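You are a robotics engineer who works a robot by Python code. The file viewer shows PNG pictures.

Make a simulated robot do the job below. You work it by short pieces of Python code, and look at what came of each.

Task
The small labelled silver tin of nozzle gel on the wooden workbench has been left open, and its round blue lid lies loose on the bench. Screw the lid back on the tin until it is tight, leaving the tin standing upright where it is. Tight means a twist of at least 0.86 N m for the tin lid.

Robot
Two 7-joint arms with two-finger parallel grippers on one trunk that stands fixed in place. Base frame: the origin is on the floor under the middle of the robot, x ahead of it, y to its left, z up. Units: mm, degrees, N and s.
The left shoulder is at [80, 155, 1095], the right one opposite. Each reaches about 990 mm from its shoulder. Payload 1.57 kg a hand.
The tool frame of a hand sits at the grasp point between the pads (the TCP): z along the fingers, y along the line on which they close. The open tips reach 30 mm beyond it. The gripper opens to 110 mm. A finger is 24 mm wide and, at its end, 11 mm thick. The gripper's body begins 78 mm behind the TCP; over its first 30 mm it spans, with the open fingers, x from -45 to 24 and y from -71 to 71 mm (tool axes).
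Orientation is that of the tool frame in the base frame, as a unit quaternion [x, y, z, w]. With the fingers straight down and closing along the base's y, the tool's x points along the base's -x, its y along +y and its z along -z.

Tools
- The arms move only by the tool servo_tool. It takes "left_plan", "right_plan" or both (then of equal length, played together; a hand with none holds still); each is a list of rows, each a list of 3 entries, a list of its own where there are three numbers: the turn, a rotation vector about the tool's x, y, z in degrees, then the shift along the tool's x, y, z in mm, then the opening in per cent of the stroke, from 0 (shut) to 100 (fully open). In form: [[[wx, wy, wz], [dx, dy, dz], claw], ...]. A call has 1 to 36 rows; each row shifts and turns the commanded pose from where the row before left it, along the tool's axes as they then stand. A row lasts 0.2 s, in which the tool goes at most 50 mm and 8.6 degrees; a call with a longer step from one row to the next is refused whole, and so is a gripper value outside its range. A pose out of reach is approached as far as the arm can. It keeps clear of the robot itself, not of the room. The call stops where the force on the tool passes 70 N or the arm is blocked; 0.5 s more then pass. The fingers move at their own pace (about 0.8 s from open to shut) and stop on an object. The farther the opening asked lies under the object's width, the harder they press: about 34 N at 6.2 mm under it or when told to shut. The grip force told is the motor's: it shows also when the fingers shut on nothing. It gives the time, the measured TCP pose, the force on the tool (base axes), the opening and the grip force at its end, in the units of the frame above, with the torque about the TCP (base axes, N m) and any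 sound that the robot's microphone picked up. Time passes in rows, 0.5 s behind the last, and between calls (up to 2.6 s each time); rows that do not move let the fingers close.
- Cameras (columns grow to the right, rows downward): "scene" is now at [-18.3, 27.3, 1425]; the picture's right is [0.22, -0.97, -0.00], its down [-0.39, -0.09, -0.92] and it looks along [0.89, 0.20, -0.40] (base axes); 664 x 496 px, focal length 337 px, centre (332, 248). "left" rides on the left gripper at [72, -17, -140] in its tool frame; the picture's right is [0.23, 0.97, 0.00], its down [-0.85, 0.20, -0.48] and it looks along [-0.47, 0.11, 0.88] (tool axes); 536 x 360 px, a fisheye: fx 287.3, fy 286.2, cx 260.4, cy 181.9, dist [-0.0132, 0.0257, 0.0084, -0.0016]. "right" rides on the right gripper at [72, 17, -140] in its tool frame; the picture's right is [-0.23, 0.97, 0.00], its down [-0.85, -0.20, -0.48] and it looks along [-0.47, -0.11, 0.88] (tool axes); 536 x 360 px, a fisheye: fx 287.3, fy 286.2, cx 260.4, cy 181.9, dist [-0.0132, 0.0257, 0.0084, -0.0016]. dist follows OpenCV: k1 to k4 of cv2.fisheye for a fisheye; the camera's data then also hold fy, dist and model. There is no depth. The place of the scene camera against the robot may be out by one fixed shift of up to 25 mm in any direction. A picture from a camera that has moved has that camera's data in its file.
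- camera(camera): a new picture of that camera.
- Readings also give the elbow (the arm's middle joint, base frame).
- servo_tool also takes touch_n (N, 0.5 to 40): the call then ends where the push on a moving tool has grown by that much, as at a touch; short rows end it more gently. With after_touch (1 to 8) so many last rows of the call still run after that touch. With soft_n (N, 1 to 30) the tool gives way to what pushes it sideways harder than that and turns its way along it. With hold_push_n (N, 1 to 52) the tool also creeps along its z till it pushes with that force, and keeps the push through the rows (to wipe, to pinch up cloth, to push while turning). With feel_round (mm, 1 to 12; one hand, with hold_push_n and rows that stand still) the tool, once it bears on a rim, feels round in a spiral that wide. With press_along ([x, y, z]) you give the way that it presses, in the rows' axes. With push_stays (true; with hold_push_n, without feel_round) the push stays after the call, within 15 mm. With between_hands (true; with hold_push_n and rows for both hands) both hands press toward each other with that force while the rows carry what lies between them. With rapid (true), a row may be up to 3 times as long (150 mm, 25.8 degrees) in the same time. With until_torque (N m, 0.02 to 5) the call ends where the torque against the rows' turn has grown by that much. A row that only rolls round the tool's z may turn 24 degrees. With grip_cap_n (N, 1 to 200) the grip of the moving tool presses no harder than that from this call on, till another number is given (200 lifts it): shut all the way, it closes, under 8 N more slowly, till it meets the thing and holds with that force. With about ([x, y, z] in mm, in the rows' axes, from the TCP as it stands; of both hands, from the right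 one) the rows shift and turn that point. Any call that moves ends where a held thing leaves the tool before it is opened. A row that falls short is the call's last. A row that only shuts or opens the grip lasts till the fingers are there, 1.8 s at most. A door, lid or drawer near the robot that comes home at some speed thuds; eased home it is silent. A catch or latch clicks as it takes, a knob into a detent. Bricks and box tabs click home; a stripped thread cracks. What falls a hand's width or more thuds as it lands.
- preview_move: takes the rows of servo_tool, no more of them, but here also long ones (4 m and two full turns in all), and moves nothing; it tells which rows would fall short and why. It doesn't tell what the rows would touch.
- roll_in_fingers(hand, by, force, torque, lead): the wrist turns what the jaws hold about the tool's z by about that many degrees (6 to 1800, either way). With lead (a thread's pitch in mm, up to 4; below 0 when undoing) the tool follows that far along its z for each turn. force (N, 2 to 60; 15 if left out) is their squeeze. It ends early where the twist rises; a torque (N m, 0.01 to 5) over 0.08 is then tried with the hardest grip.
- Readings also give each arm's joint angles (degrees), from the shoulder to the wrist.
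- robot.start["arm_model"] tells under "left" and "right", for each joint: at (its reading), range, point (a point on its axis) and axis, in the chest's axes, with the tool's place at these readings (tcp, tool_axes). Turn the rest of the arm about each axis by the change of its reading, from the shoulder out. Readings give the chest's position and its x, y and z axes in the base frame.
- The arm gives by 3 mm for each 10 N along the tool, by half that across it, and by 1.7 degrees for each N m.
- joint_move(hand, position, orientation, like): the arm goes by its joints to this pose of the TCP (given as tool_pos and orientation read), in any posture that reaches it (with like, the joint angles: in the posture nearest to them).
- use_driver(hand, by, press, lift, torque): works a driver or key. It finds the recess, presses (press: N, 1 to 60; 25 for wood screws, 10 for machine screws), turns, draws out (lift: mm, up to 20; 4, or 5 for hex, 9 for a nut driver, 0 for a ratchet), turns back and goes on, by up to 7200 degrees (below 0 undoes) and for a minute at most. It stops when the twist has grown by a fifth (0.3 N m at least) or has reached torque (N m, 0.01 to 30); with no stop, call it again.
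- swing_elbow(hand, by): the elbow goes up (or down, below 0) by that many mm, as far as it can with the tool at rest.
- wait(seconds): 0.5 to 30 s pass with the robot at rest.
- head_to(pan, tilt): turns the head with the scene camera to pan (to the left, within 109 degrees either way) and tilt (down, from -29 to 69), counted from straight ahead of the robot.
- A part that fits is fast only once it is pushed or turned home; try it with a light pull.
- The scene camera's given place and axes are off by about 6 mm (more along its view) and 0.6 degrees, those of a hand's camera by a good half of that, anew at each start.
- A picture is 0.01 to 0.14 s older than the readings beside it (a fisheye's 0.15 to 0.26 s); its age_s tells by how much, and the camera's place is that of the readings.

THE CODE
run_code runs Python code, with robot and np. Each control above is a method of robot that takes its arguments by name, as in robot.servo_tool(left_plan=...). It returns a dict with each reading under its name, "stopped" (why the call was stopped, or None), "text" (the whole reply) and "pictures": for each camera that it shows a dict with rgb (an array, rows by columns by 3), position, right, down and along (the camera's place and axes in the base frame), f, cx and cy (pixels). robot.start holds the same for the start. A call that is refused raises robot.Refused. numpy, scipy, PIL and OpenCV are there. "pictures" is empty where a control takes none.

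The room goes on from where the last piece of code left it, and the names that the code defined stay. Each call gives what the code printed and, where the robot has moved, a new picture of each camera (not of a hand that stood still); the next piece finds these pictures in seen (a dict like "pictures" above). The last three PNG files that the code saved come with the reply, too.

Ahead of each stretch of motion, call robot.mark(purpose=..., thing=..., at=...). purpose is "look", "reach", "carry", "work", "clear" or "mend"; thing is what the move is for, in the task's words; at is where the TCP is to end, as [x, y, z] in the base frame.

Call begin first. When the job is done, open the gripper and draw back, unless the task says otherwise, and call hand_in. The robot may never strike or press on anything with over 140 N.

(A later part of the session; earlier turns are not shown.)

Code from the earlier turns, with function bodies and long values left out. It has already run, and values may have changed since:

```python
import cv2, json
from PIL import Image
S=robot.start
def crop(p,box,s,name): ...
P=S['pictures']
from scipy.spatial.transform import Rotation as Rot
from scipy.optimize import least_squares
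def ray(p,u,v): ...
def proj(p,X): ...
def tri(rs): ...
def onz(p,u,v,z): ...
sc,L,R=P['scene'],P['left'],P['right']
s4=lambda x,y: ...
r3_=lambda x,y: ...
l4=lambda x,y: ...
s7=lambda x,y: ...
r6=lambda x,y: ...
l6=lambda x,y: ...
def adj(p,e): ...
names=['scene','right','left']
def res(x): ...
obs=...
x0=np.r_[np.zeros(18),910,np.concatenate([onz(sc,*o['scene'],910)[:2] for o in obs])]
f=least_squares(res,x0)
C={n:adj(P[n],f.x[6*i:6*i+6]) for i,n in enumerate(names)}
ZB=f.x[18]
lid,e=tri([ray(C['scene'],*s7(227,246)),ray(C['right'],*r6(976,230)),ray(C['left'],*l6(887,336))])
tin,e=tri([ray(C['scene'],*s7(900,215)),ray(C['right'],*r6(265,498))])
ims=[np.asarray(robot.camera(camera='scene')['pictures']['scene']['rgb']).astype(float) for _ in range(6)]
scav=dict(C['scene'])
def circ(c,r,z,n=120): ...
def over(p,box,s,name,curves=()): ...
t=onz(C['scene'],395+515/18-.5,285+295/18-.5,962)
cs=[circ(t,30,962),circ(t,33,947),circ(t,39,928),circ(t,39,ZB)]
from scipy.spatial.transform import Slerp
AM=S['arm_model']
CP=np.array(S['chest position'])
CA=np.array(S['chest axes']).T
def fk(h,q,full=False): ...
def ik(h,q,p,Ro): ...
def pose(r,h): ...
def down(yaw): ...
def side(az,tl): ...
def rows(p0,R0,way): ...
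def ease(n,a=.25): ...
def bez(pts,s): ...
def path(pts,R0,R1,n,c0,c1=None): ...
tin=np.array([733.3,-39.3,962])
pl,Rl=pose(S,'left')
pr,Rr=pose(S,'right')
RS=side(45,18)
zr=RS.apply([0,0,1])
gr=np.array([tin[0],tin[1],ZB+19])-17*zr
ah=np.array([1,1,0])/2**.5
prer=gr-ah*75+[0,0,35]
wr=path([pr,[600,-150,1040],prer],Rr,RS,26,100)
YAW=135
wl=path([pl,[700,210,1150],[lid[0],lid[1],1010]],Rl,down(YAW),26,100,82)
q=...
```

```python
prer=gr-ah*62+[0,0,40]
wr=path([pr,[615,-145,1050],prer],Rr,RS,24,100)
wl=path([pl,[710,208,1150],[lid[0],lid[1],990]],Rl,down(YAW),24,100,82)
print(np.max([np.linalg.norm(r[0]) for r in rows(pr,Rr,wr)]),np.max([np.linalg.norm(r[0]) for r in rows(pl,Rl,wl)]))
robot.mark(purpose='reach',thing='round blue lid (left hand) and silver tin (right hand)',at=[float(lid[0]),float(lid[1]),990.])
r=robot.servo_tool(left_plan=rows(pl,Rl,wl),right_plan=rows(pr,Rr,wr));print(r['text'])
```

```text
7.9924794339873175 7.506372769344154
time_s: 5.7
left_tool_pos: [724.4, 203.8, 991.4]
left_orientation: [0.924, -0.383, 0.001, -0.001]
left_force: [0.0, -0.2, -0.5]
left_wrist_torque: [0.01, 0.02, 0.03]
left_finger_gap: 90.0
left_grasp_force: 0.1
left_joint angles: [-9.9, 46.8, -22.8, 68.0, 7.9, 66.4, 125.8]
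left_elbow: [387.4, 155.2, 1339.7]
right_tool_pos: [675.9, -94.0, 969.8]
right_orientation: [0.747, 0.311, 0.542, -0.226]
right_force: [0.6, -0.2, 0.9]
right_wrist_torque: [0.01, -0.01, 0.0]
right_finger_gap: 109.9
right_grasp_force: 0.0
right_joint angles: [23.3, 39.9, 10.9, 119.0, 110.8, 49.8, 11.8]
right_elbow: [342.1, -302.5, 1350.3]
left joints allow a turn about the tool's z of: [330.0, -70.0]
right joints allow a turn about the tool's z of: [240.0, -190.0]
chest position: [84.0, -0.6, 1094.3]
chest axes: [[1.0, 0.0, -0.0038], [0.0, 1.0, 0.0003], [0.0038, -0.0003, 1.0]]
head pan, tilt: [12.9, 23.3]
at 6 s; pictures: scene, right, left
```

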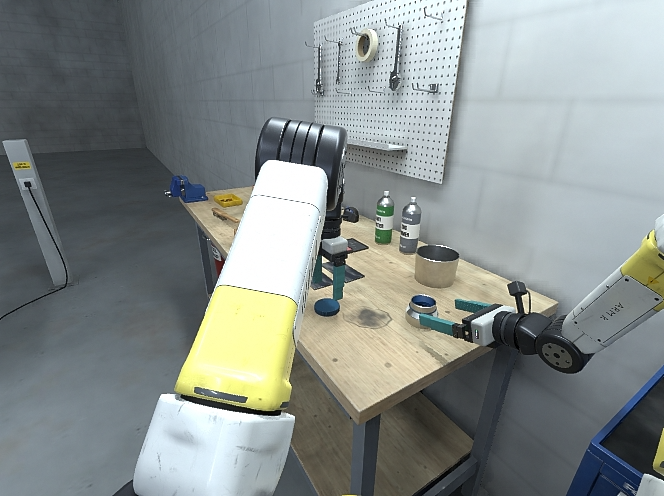

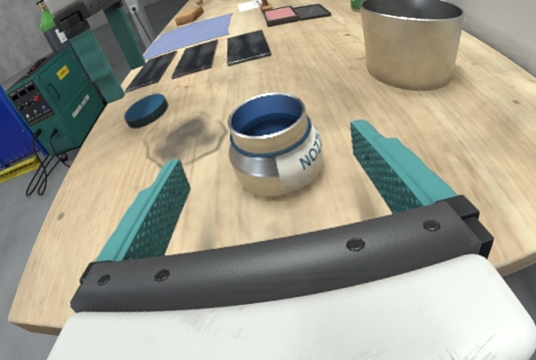

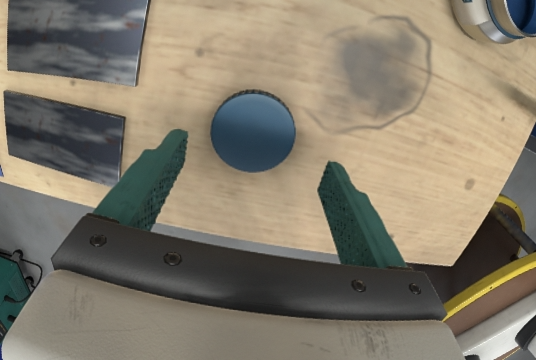

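```python
def snap(cam,n=4):
    ps=[robot.camera(camera=cam)['pictures'][cam] for _ in range(n)]
    p=dict(ps[-1]);p['rgb']=np.mean([np.asarray(a['rgb']).astype(float) for a in ps],0);return p
P1={c:snap(c) for c in names}
r1=robot.camera(camera='left');print(r1['text']); print(r1.keys())
for c in names: print({a:b for a,b in P1[c].items() if a!='rgb'})
over(P1['right'],(215,80,335,210),8,'a.png',cs)
over(P1['left'],(0,0,536,270),3,'b.png',cs+[circ(lid,33.5,lid[2]),circ(lid,33.5,ZB)])
over(P1['right'],(0,0,536,340),3,'c.png',[circ(np.r_[p,ZB],6,ZB,12) for p in f.x[19:].reshape(-1,2)])
```

```text
taken
dict_keys(['stopped', 'text', 'taken', 'pictures'])
{'position': array([ -16.7,   26.6, 1425.1]), 'right': array([ 0.22, -0.97, -0.  ]), 'down': array([-0.39, -0.09, -0.92]), 'along': array([ 0.89,  0.21, -0.4 ]), 'f': 337.1, 'cx': 332.0, 'cy': 248.0, 'age_s': 0.071}
{'position': array([ 608.3, -185.2, 1080.7]), 'right': array([ 0.64, -0.74, -0.22]), 'down': array([-0.65, -0.37, -0.66]), 'along': array([ 0.41,  0.57, -0.72]), 'f': 287.3, 'cx': 260.4, 'cy': 181.9, 'fy': 286.2, 'dist': array([-0.01,  0.03,  0.01, -0.  ]), 'model': 'fisheye', 'age_s': 0.186}
{'position': array([ 785.4,  166. , 1131.4]), 'right': array([-0.53, -0.85, -0.  ]), 'down': array([-0.75,  0.46,  0.48]), 'along': array([-0.41,  0.25, -0.88]), 'f': 287.3, 'cx': 260.4, 'cy': 181.9, 'fy': 286.2, 'dist': array([-0.01,  0.03,  0.01, -0.  ]), 'model': 'fisheye', 'age_s': 0.187}
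at 6 s; pictures: a.png, b.png, c.png
```

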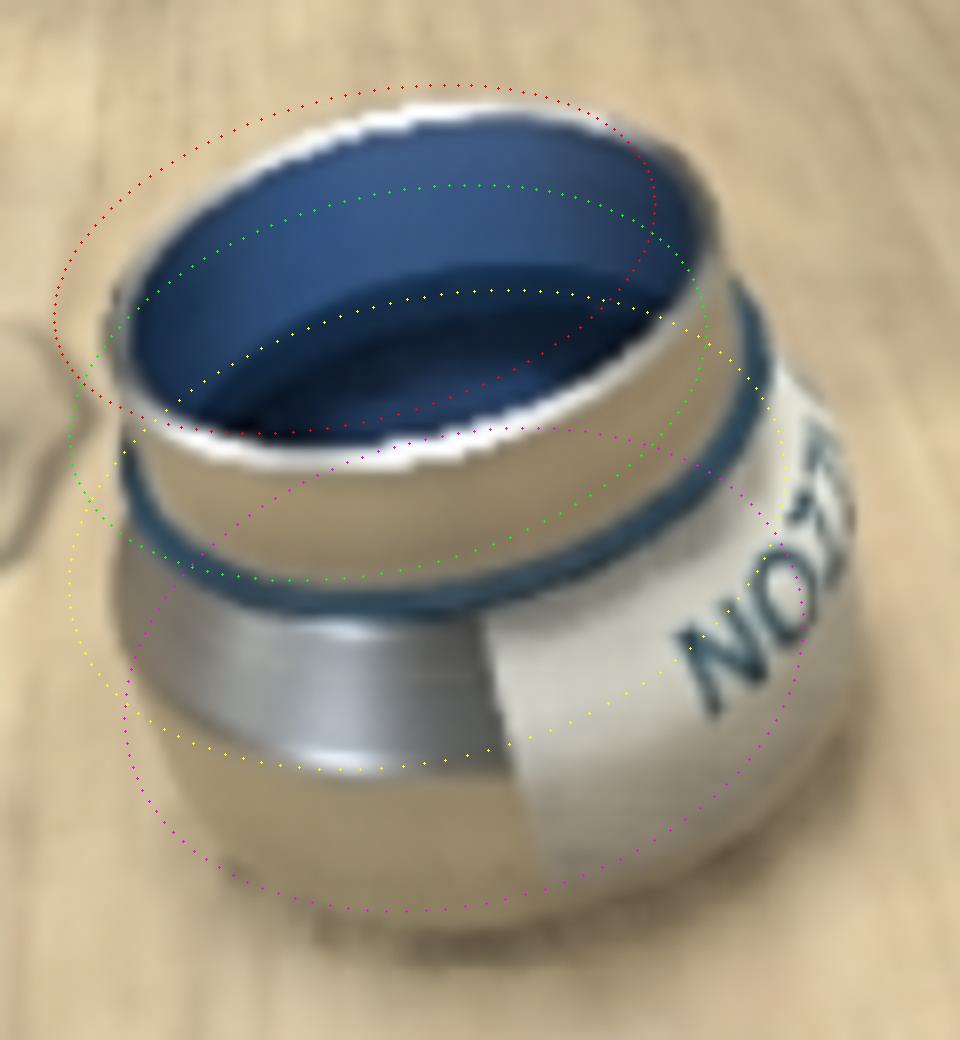

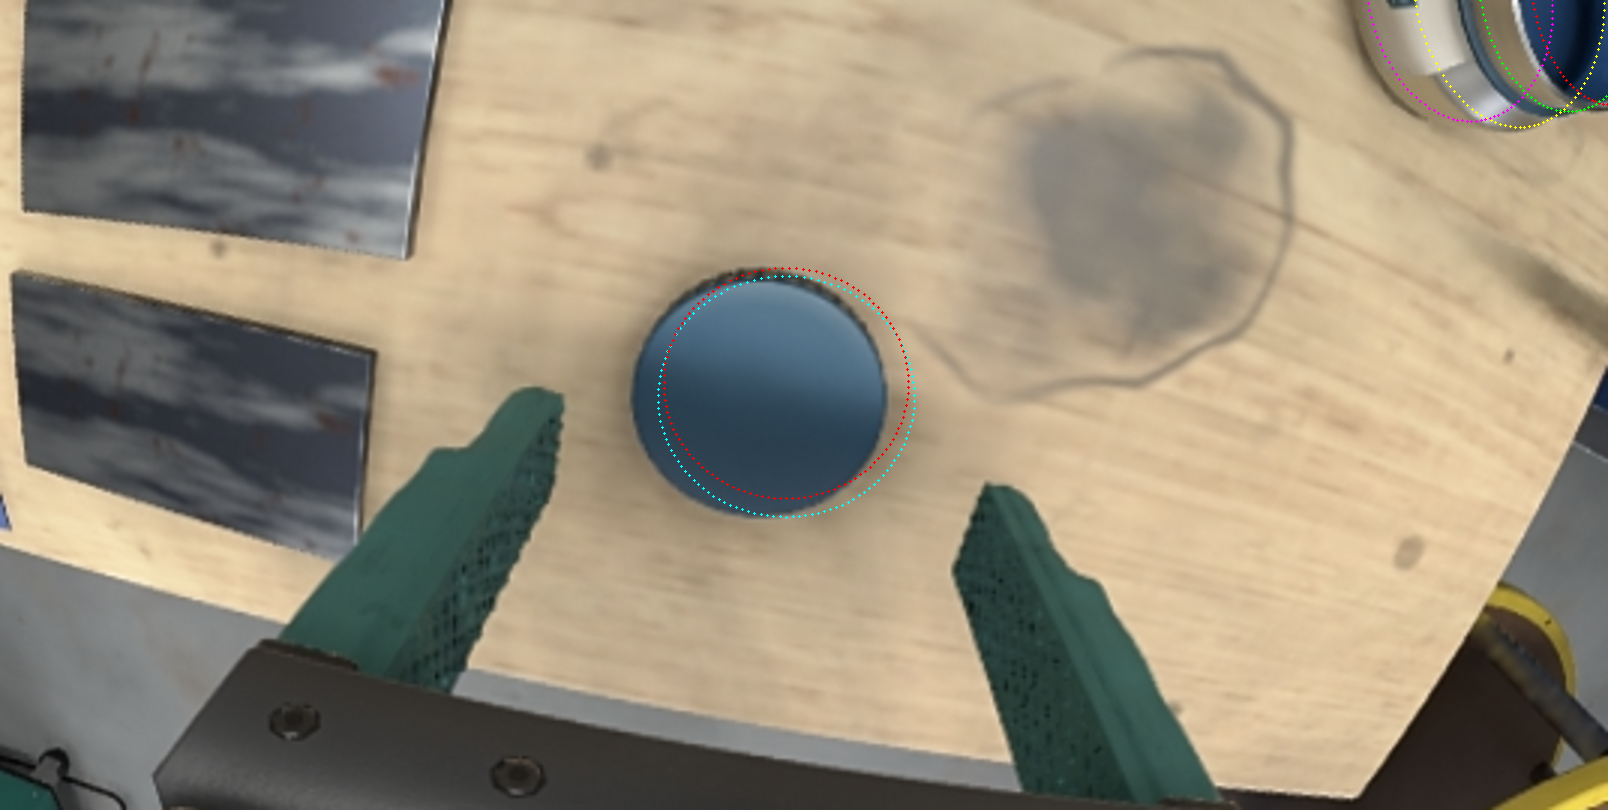

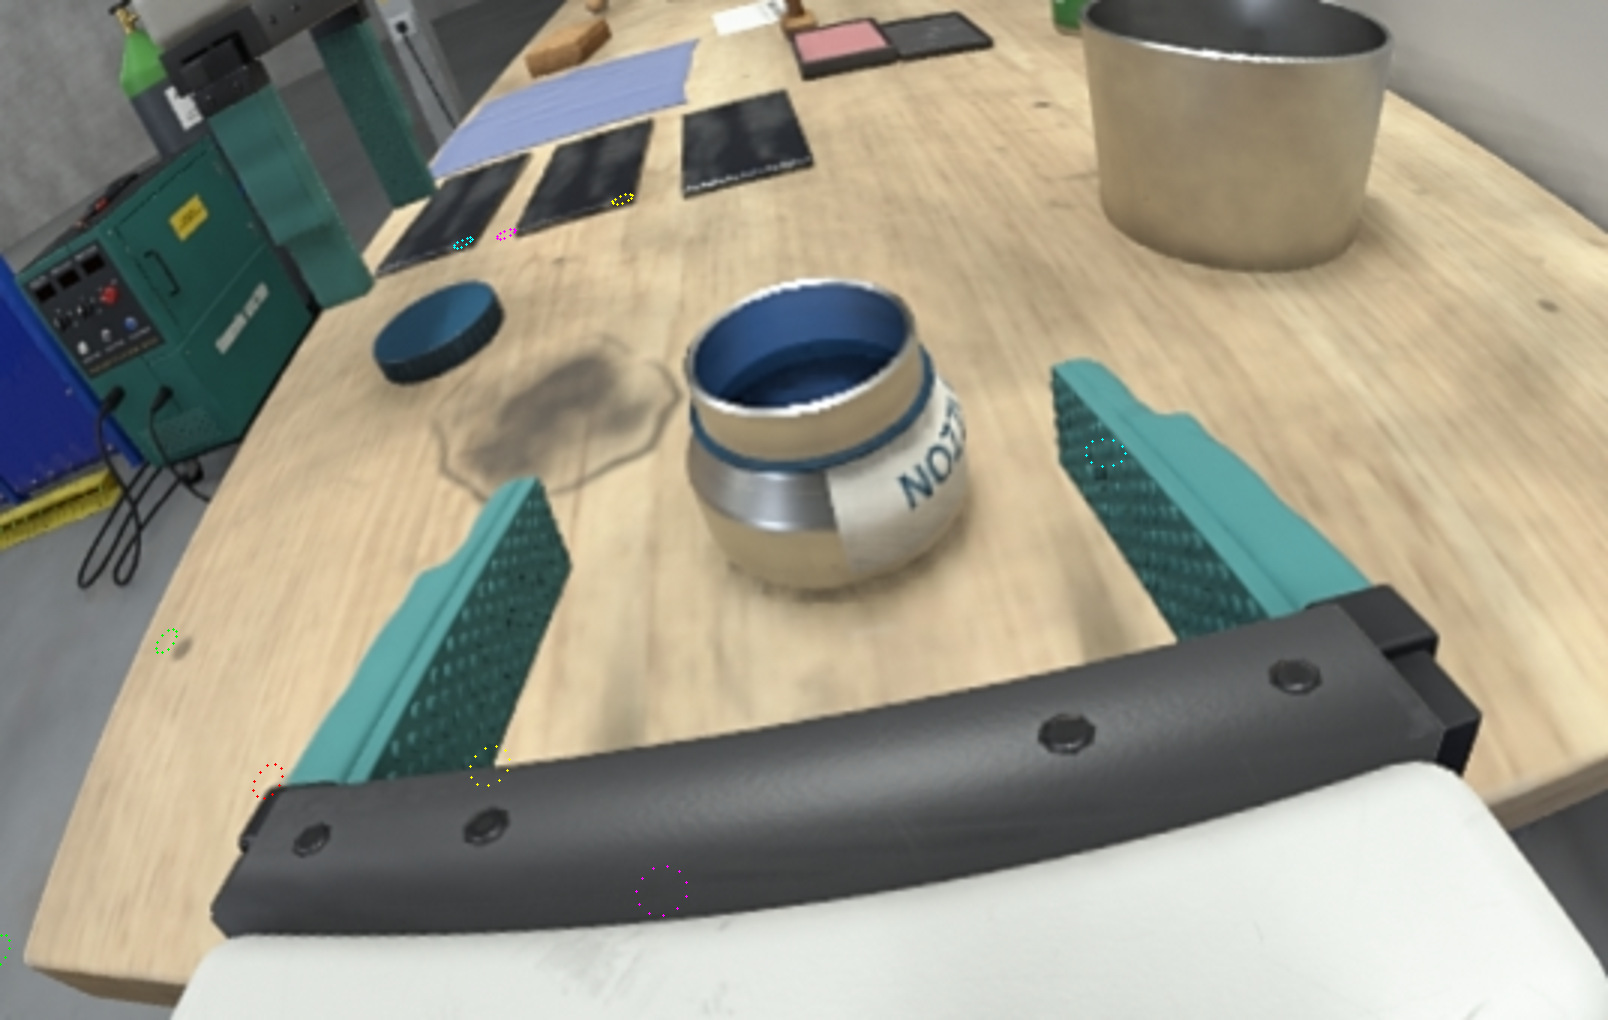

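```python
def toolcam(p,ps):
    q=dict(p);Ri=ps[1].inv();q['position']=Ri.apply(np.array(p['position'])-ps[0])
    for k in('right','down','along'):q[k]=Ri.apply(p[k])
    return q
pl1,pr1=pose(r,'left'),pose(r,'right')
def fing(g):
    o=[]
    for s in(-1,1):
        o.append(np.array([[x,s*g/2,30] for x in np.linspace(-12,12,13)]+[[x,s*g/2,z] for x in(-12,12) for z in np.linspace(-60,30,46)]))
    return o
TL=toolcam(P1['left'],pl1);TR=toolcam(P1['right'],pr1);TL0=toolcam(P['left'],(pl,Rl));TR0=toolcam(P['right'],(pr,Rr))
np.set_printoptions(precision=3)
for T in(TL0,TL,TR0,TR):print(T['position'],T['right'],T['along'])
over(TL,(130,110,400,250),6,'a.png',fing(90))
over(TR,(130,100,400,240),6,'b.png',fing(109.9))
over(TL0,(130,110,400,250),6,'c.png',fing(109.9))
```

```text
[  71.832  -14.563 -140.143] [0.229 0.974 0.002] [-0.469  0.109  0.876]
[  70.005  -16.805 -139.881] [ 0.226  0.974 -0.001] [-0.467  0.11   0.877]
[  72.3     16.68  -140.067] [-0.227  0.974  0.003] [-0.465 -0.111  0.878]
[  70.611   16.182 -141.203] [-0.226  0.974  0.001] [-0.466 -0.109  0.878]
at 6 s; pictures: a.png, b.png, c.png
```

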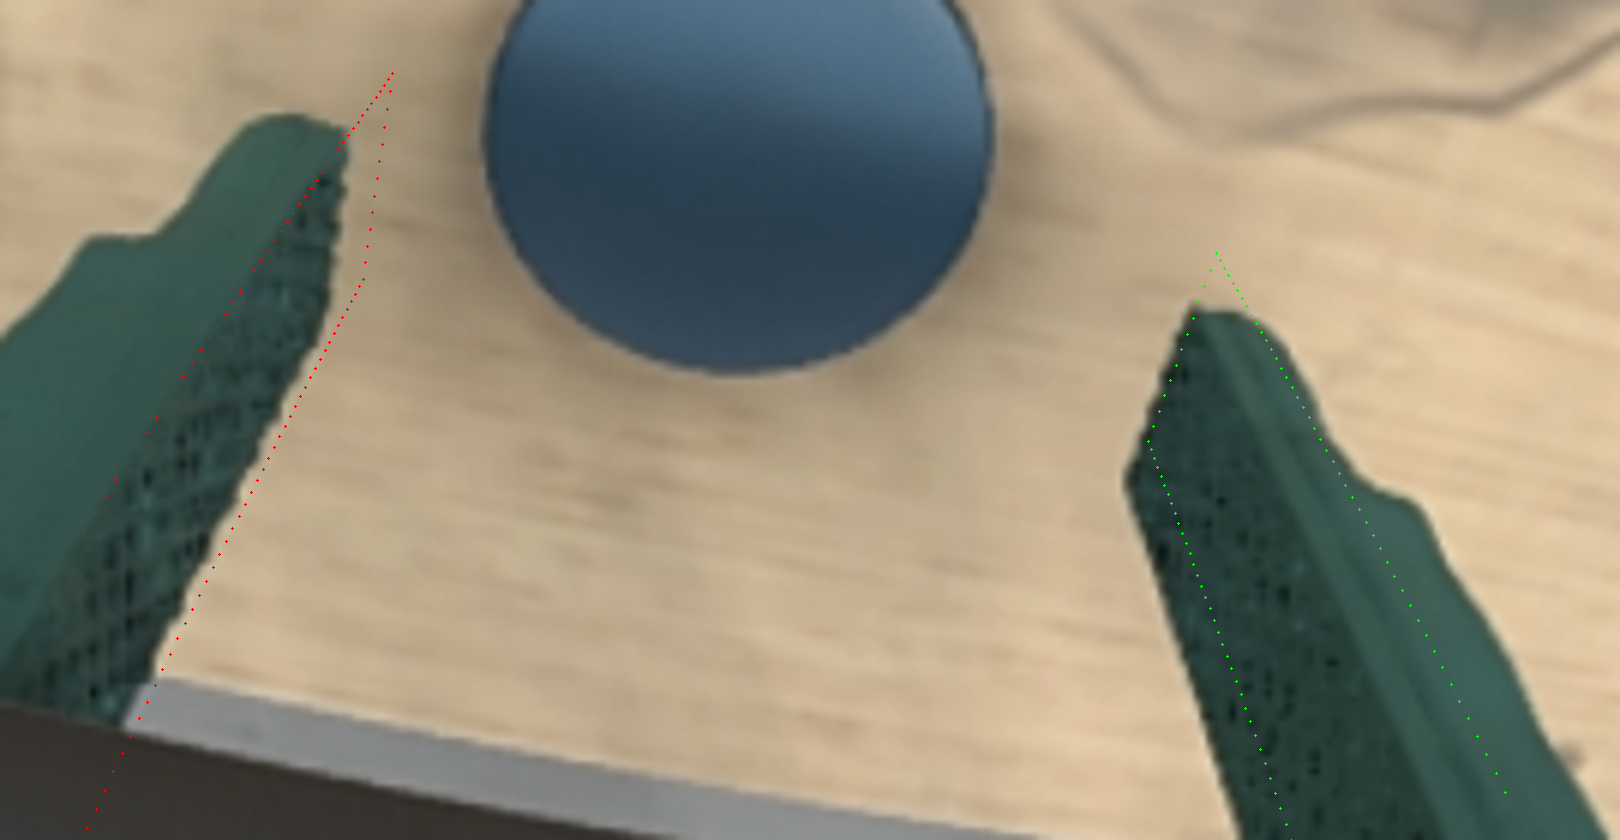

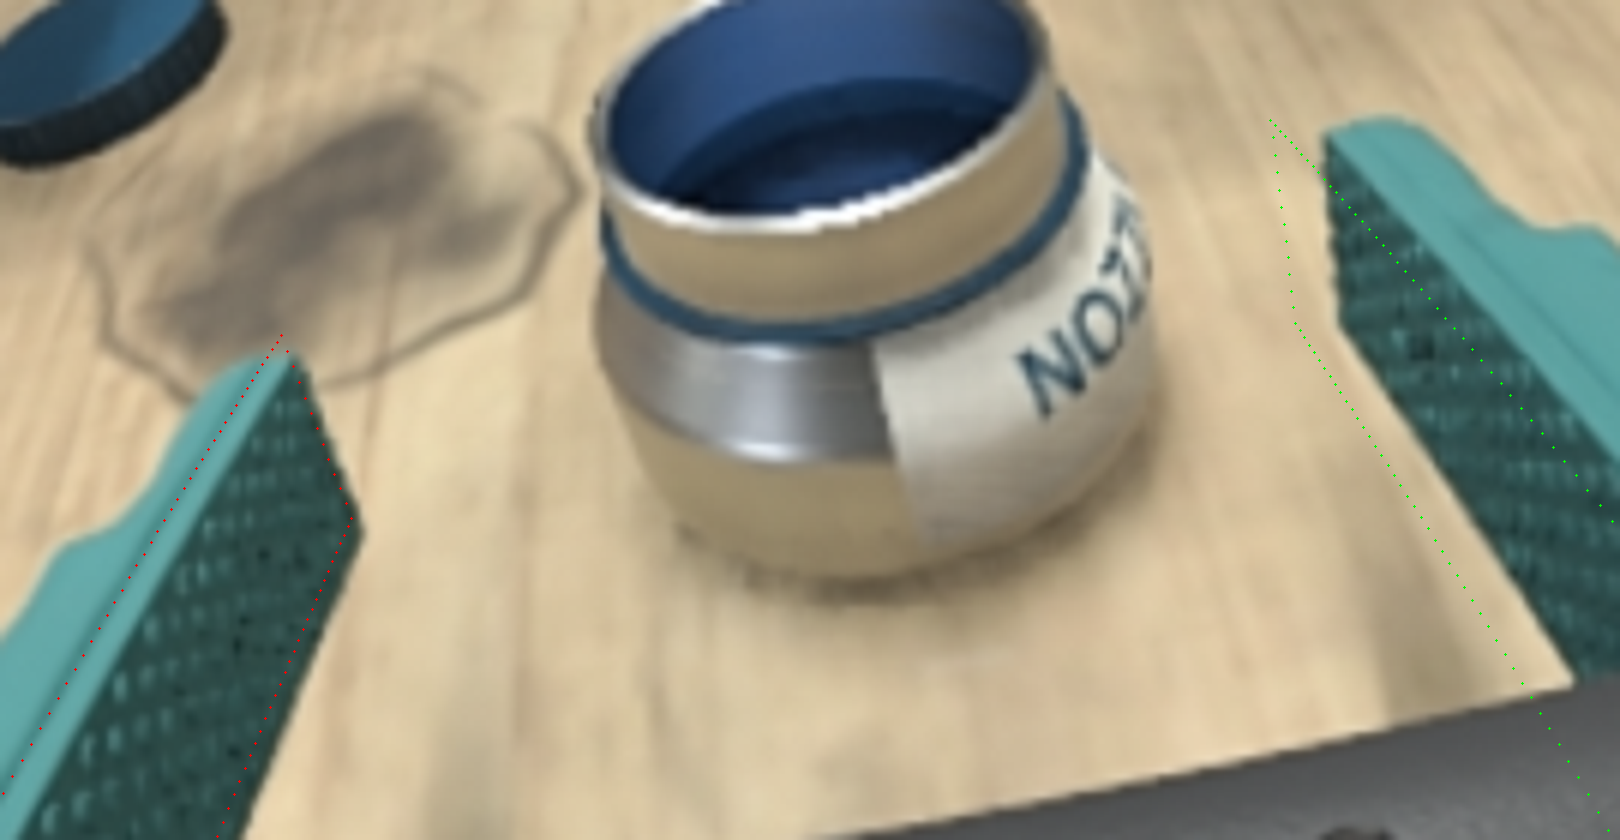

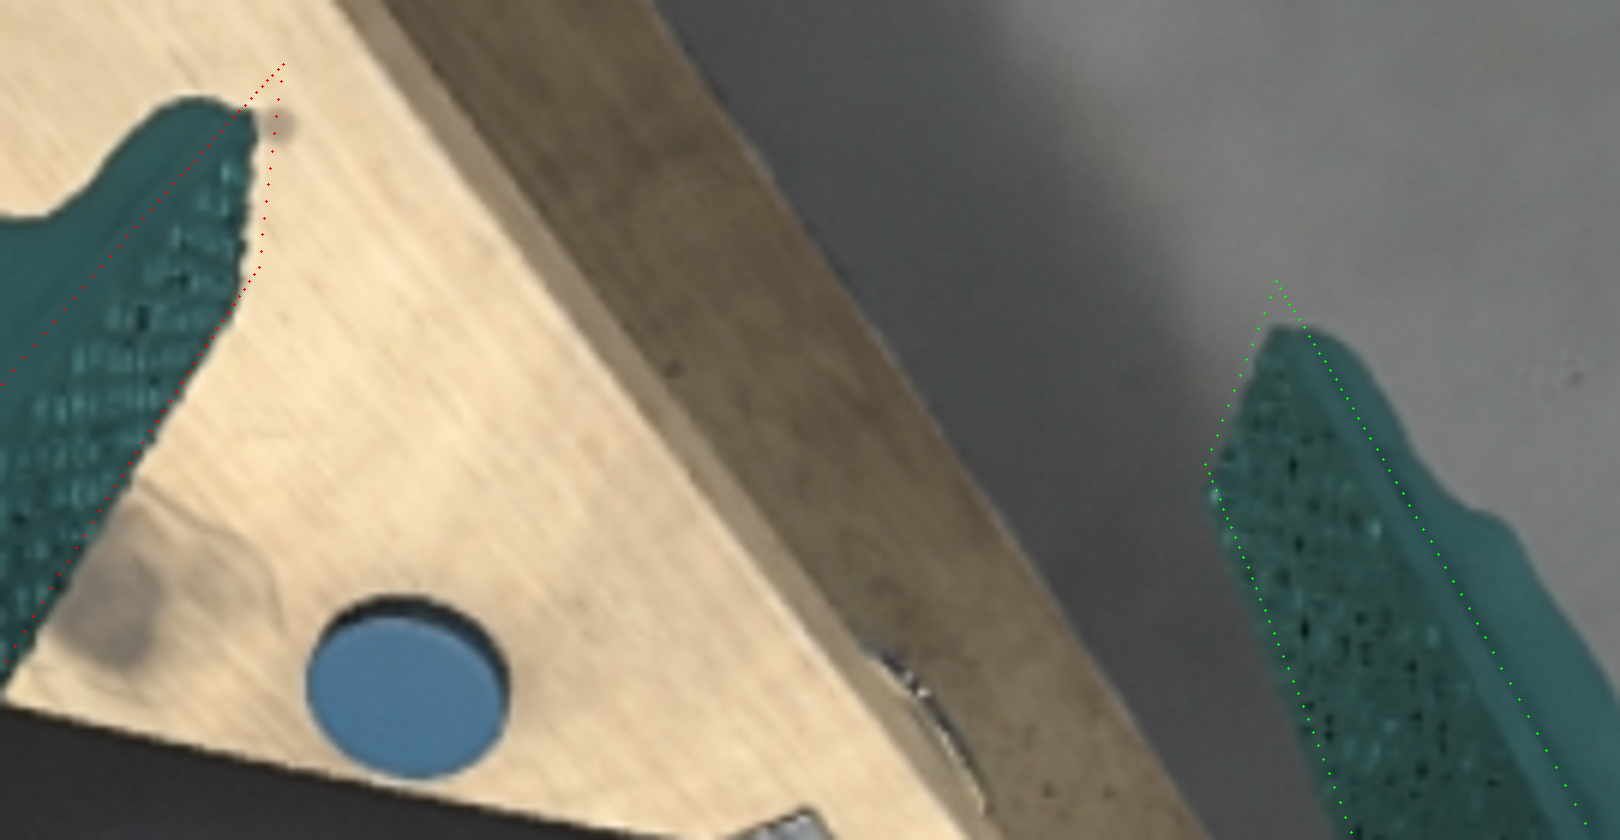

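```python
from scipy.ndimage import map_coordinates, gaussian_filter1d
NOM={}
for h,s in(('left',-1),('right',1)):
    al=np.array([-.4665,-s*.1098,.8777]);rt=np.array([-s*.2275,.9738,0]);al/=np.linalg.norm(al);rt-=al*(rt@al);rt/=np.linalg.norm(rt)
    NOM[h]=(np.array([72,s*17,-140.]),Rot.from_matrix(np.stack([rt,np.cross(al,rt),al],1)))
def camR(p): return Rot.from_matrix(np.stack([p['right'],p['down'],p['along']],1))
def setcam(p,pos,Rc):
    q=dict(p);q['position']=pos;M=Rc.as_matrix();q['right'],q['down'],q['along']=M.T;return q
def fuse(h,p,ps):
    Rt=camR(p)*NOM[h][1].inv();Rt=Rot.concatenate([Rt,ps[1]]).mean()
    return (np.array(p['position'])-Rt.apply(NOM[h][0])+ps[0])/2,Rt
def handcam(h,p,ps,m):
    return setcam(p,ps[0]+ps[1].apply(NOM[h][0]+m[:3]),ps[1]*Rot.from_rotvec(np.radians(m[3:]))*NOM[h][1])
def edges(p,ell,ang,w=3,sign=1,chan=lambda a:a[...,0]):
    # subpixel edge along normals of an image curve; sign=+1: brighter outward
    im=chan(np.asarray(p['rgb']).astype(float));c=ell.mean(0);out=[]
    for i in ang:
        t=ell[(i+1)%len(ell)]-ell[i-1];n=np.array([t[1],-t[0]]);n/=np.linalg.norm(n)
        if n@(ell[i]-c)<0:n=-n
        s=np.arange(-w,w+.01,.1);xy=ell[i]+s[:,None]*n
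        g=sign*gaussian_filter1d(map_coordinates(im,[xy[:,1],xy[:,0]],order=1),5,order=1);out.append(xy[np.argmax(g)])
    return np.array(out)
def ell_from(pts,n=48):
    (cx,cy),(a,b),th=cv2.fitEllipse(np.array(pts,np.float32));t=np.arange(n)*2*np.pi/n;th=np.radians(th)
    return np.array([cx,cy])+np.stack([a/2*np.cos(t),b/2*np.sin(t)],1)@np.array([[np.cos(th),np.sin(th)],[-np.sin(th),np.cos(th)]])
def cres(cam,uv,c,rad,z):
    e=proj(cam,circ(c,rad,z,181));uv=np.array(uv,float);mid=(e[1:]+e[:-1])/2;t=e[1:]-e[:-1];t/=np.linalg.norm(t,axis=1)[:,None]
    j=np.argmin(((uv[:,None]-mid[None])**2).sum(2),1);d=uv-mid[j];return d[:,0]*t[j,1]-d[:,1]*t[j,0]
z3=lambda x,y:(x/3-.5,y/3-.5); r8=lambda x,y:(215+x/8-.5,80+y/8-.5); s18=lambda x,y:(395+x/18-.5,285+y/18-.5); r14=lambda x,y:(325+x/14-.5,135+y/14-.5)
fl=lambda x,y:(130+x/6-.5,110+y/6-.5); fr=lambda x,y:(130+x/6-.5,100+y/6-.5); s22=lambda x,y:(305+x/22-.5,290+y/22-.5)
shots={'right':('right',P['right'],fuse('right',P['right'],(pr,Rr))),'left':('left',P['left'],fuse('left',P['left'],(pl,Rl))),
'R1':('right',P1['right'],fuse('right',P1['right'],pr1)),'L1':('left',P1['left'],fuse('left',P1['left'],pl1))}
ob=[dict(o) for o in obs]
ob[0]['L1']=z3(1409,552);ob[1]['R1']=z3(181,648);ob[2]['L1']=z3(1509,356);ob[6]['L1']=z3(1360,798);ob[6]['R1']=z3(25,960)
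ob[7]['R1']=z3(635,203);ob[8]['R1']=z3(516,234);ob[8]['L1']=z3(408,258);ob[9]['L1']=z3(374,353);ob[9]['R1']=z3(475,244)
ob.append(dict(right=r6(922,441),L1=z3(600,156),R1=z3(560,261)))
dz=[0]*7+[2]*3+[0]
lidL1=edges(P1['left'],ell_from([z3(*a) for a in[(632,397),(886,400),(760,518),(762,281),(670,483),(850,483),(672,312)]]),range(48));lidL1=lidL1[lidL1[:,1]>128]
lidtop={'L1':np.r_[lidL1,[z3(762,281),z3(820,295),z3(705,292)]],'left':[l6(*a) for a in[(787,325),(987,340),(895,419),(875,256),(820,393),(960,395)]],
'right':[r6(*a) for a in[(1058,205),(1000,121),(894,260),(950,338),(1030,293),(925,170)]],'scene':[s22(*a) for a in[(212,345),(770,345),(490,178),(490,488)]],
'R1':[z3(*a) for a in[(374,350),(470,281),(497,297),(420,296),(392,367),(455,343)]]}
lidbot={'R1':[z3(*a) for a in[(400,383),(440,374),(480,349)]],'scene':[s22(490,580),s22(350,555),s22(630,555)],'right':[r6(868,235),r6(890,165),r6(935,120)],'left':[l6(885,235),l6(940,247),l6(835,245)]}
mouth={'R1':[r8(*a) for a in[(108,335),(130,262),(200,190),(300,135),(400,106),(500,100),(600,114),(680,155),(720,230),(690,318),(600,388),(500,440),(400,467),(300,470),(200,448),(140,410)]],
'scene':[s18(*a) for a in[(290,265),(470,168),(742,325),(570,416),(400,382),(640,210),(345,195)]],'right':[r14(*a) for a in[(302,700),(345,555),(460,440),(530,925),(400,885),(700,868),(320,795)]]}
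fobs=[('left',90,[fl(348,131),fl(329,313),fl(1194,303),fl(1124,484)]),('left',109.9,[fl(257,110),fl(238,305),fl(1272,325),fl(1207,500)]),('right',109.9,[fr(295,353),fr(364,537),fr(1324,134),fr(1339,325)])]
I0=(np.zeros(3),Rot.identity())
def unpack(x):
    M={'right':x[6:12],'left':x[12:18]};Cc={'scene':adj(P['scene'],x[:6])};k=18
    for n,(h,p,ps) in shots.items():
        e=x[k:k+6];k+=6;Cc[n]=handcam(h,p,(ps[0]+e[:3],Rot.from_rotvec(np.radians(e[3:]))*ps[1]),M[h])
    return M,Cc,x[k:k+11],x[k+11:].reshape(-1,2),k
def res2(x):
    M,Cc,g,pts,k=unpack(x);zb,lx,ly,lz,lr,tx,ty,tz,trad,fw,fz=g
    rr=[x[:3]/14,x[3:6]/.5,x[6:9]/2.5,x[9:12]/.35,x[12:15]/2.5,x[15:18]/.35,(x[18:k].reshape(-1,6)/[.6,.6,.6,.1,.1,.1]).ravel(),[(fw-12)/1,(fz-30)/1]]
    for j,o in enumerate(ob):
        for n,uv in o.items(): rr.append((proj(Cc[n],[*pts[j],zb+dz[j]])[0]-uv)/.4)
    for n,uv in lidtop.items(): rr.append(cres(Cc[n],uv,(lx,ly),lr,lz)/.5)
    for n,uv in lidbot.items(): rr.append(cres(Cc[n],uv,(lx,ly),lr,zb)/.5)
    for n,uv in mouth.items(): rr.append(cres(Cc[n],uv,(tx,ty),trad,tz)/.5)
    for h,gp,uv in fobs:
        rr.append(((proj(handcam(h,P[h],I0,M[h]),[[fw,-gp/2,fz],[-fw,-gp/2,fz],[fw,gp/2,fz],[-fw,gp/2,fz]])-uv)/.8).ravel())
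    return np.concatenate(rr)
x0=np.r_[f.x[:18],np.zeros(24),ZB,lid,33.5,tin,30,12,30,f.x[19:],785,205]
f2=least_squares(res2,x0,loss='soft_l1',f_scale=2,diff_step=None)
M,Cc,g,pts,k=unpack(f2.x);sd=np.sqrt(np.diag(np.linalg.inv(f2.jac.T@f2.jac)))
np.set_printoptions(precision=2)
print(f2.x[:k].reshape(-1,6));print(g);print(sd[k:k+11]);print(f2.fun.round(1))
```

```text
[[  1.35  -3.05 -12.13  -0.55   0.06   0.14]
 [ -1.24  -3.16   3.22   0.28  -0.07  -0.11]
 [  2.49   1.89   3.3   -0.27  -0.15  -0.03]
 [ -0.46   0.85  -0.53   0.03   0.12   0.08]
 [ -0.01  -0.11   0.25  -0.06  -0.01   0.07]
 [ -0.29  -0.32   0.41  -0.05   0.1    0.03]
 [  0.89  -0.27  -0.13  -0.04   0.05  -0.04]]
[898.81 726.63 206.54 912.24  33.78 734.77 -39.01 957.29  30.87  11.31  28.32]
[0.9  0.61 0.57 0.95 0.15 0.81 0.72 0.93 0.22 0.18 0.81]
[ 0.1 -0.2 -0.9 -1.1  0.1  0.3 -0.5 -1.3  1.3  0.8 -0.2 -0.3  1.   0.8  1.3 -0.8 -0.4 -0.1 -0.8  1.4 -0.9  0.3  1.2  0.8 -0.  -0.2  0.4 -0.6 -0.1
  0.7 -0.5 -0.5  0.7 -0.5  1.   0.3  1.5 -0.5 -0.2 -0.4  0.5 -0.4 -0.7 -1.7  0.2  0.6  0.2  0.7  0.6  0.   0.5  0.3  0.2  0.8  0.3 -0.   0.9 -0.4
  1.7  0.4 -0.2  0.8  0.5 -0.1 -0.3 -0.4  0.  -0.5 -0.1  0.1  0.2  0.3 -0.3 -0.4  0.8  0.1  0.5  0.  -0.2 -0.4 -0.2 -0.4 -0.2  0.4 -0.2 -2.  -3.1
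  0.5 -0.3  0.7 -2.5 -0.  -0.1 -0.4 -0.8 -0.9 -0.2 -1.4 -1.1 -1.   0.7 -0.6  0.4  1.   0.2 -0.5  0.8 -0.3  0.1  0.7  0.1  0.4 -0.2 -0.3  0.9  0.8
  0.5  0.3  0.1 -1.1 -0.8  0.3  0.3  0.3  0.4  0.2  0.2  0.   0.2 -0.6 -0.4 -0.8 -0.2 -1.  -0.9 -0.3 -0.2 -0.5 -0.1  0.   0.4  0.4 -0.2  0.7  0.3
 -0.5  1.1  0.5  1.  -0.   0.1  0.  -0.4 -0.9  2.   0.4 -0.4  0.5 -0.2 -0.8  0.7  0.  -0.3 -0.3  0.2  0.4 -0.8 -1.8 -2.5 -2.6 -2.3  1.   1.3  1.6
  0.5  0.8  0.8  0.4  0.5  0.7  0.4 -0.5  0.4  1.2 -0.  -0.7 -1.2 -1.3 -0.4  0.1  0.7  0.8 -0.2  0.9 -0.8 -1.6 -1.  -0.   0.9  0.3 -0.3  0.4 -0.3
 -0.5  0.   0.4  0.   0.1  0.3 -0.8 -0.3  0.7 -0.3  1.  -0.8 -0.3  1.7 -1.   0.7 -0.  -0.2  0.9 -0.1  0.5 -0.3  0.1  0.3 -0.6 -0.1  0.4  0.2  0.1
 -1.3 -1.5  0.6 -0.3  1.8]
at 6 s; pictures: none, as the robot has not moved
```

```python
ZB=g[0];lid=g[1:4].copy();tin=g[5:8].copy()
cs=[circ(tin,30.8,tin[2]),circ(tin,33.3,942),circ(tin,40,924),circ(tin,40,908),circ(tin,37,ZB+1)]
over(Cc['R1'],(215,80,335,210),8,'a.png',cs)
sv=dict(Cc['scene']);sv['rgb']=scav['rgb'];over(sv,(395,285,450,335),18,'b.png',cs)
over(Cc['L1'],(436,0,536,60),10,'c.png',cs)
```

```text
at 6 s; pictures: a.png, b.png, c.png
```

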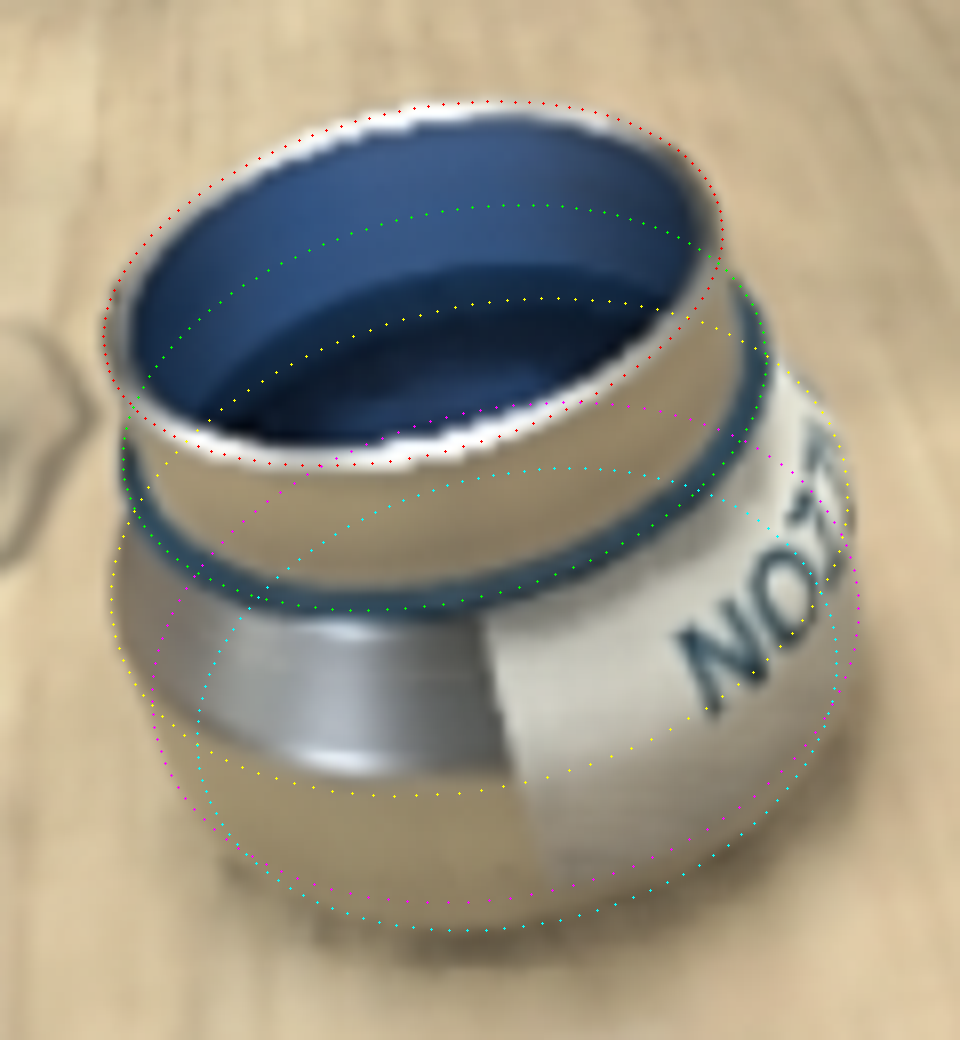

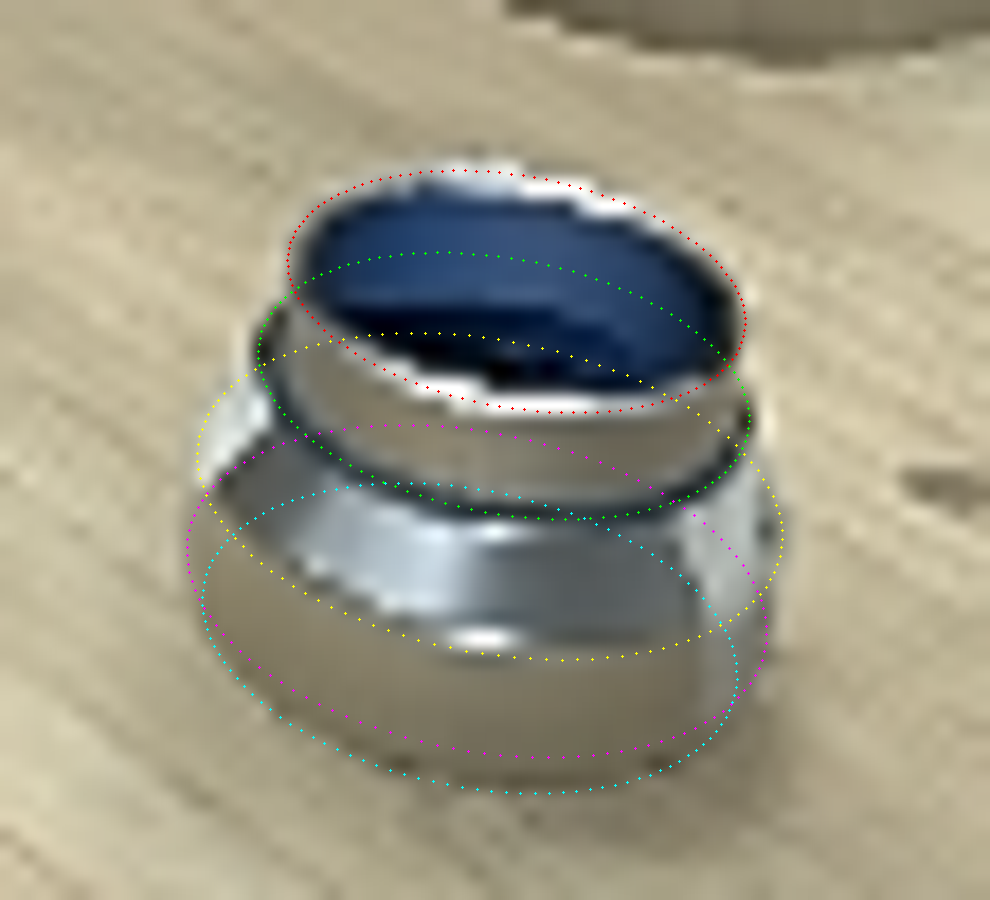

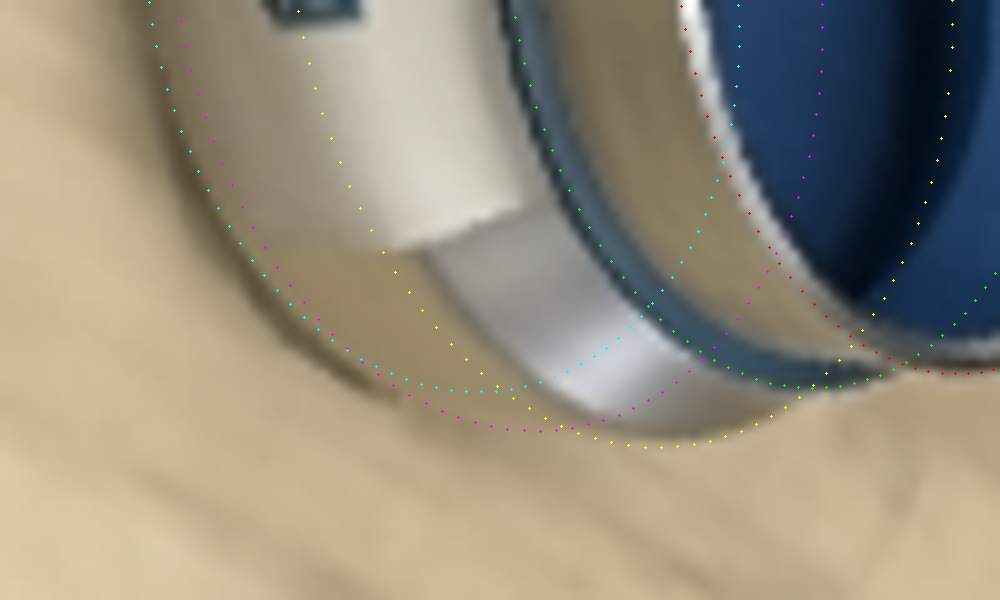

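```python
e=f2.x[18:k].reshape(-1,6)
curR=(shots['R1'][2][0]+e[2,:3],shots['R1'][2][1]);curL=(shots['L1'][2][0]+e[3,:3],shots['L1'][2][1])
print(curL[0],wl[-1][0],curR[0],wr[-1][0])
gl=np.array([lid[0],lid[1],ZB+32.3]);gr=np.array([tin[0],tin[1],ZB+20.3])-16*zr
n=9
wl=path([curL[0],[lid[0],lid[1],965],gl],curL[1],down(YAW),n,82)
wr=path([curR[0],gr-ah*28+[0,0,8],gr],curR[1],RS,n,100)
robot.mark(purpose='reach',thing='round blue lid (left hand) and silver tin (right hand)',at=gl.tolist())
r=robot.servo_tool(left_plan=rows(*curL,wl),right_plan=rows(*curR,wr));print(r['text']);print(gl,gr)
P2={c:snap(c) for c in names}
curL=fuse('left',P2['left'],pose(r,'left'));curR=fuse('right',P2['right'],pose(r,'right'));print(curL[0],curR[0])
cL=handcam('left',P2['left'],curL,M['left']);cR=handcam('right',P2['right'],curR,M['right'])
over(cL,(150,90,380,250),6,'a.png',[circ(lid,33.8,lid[2]),circ(curL[0],33.8,lid[2])])
over(cR,(130,70,400,240),6,'b.png',cs)
```

```text
[724.5  204.2  991.23] [723.13 204.02 990.  ] [674.8  -94.62 969.74] [678.03 -94.57 970.99]
time_s: 7.9
left_tool_pos: [726.9, 205.1, 932.4]
left_orientation: [0.924, -0.383, 0.001, -0.001]
left_force: [-0.4, -0.6, -0.4]
left_wrist_torque: [0.01, 0.01, 0.01]
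left_finger_gap: 90.0
left_grasp_force: 0.1
left_joint angles: [-8.8, 50.8, -22.2, 70.6, 9.0, 59.9, 124.9]
left_elbow: [405.4, 154.7, 1316.6]
right_tool_pos: [724.9, -50.1, 925.6]
right_orientation: [0.749, 0.308, 0.542, -0.224]
right_force: [-0.3, -0.5, -0.2]
right_wrist_torque: [0.01, -0.05, -0.02]
right_finger_gap: 109.9
right_grasp_force: 0.1
right_joint angles: [17.9, 49.6, 11.9, 109.9, 117.2, 46.8, 8.3]
right_elbow: [389.1, -280.1, 1305.5]
left joints allow a turn about the tool's z of: [330.0, -70.0]
right joints allow a turn about the tool's z of: [240.0, -240.0]
chest position: [84.3, -0.5, 1094.2]
chest axes: [[1.0, 0.0, -0.0041], [0.0, 1.0, 0.0002], [0.0041, -0.0002, 1.0]]
head pan, tilt: [12.9, 23.3]
[726.63 206.54 931.11] [724.01 -49.77 924.05]
[726.2  206.12 932.72] [724.16 -50.46 925.78]
at 8 s; pictures: scene, right, left, a.png, b.png
```

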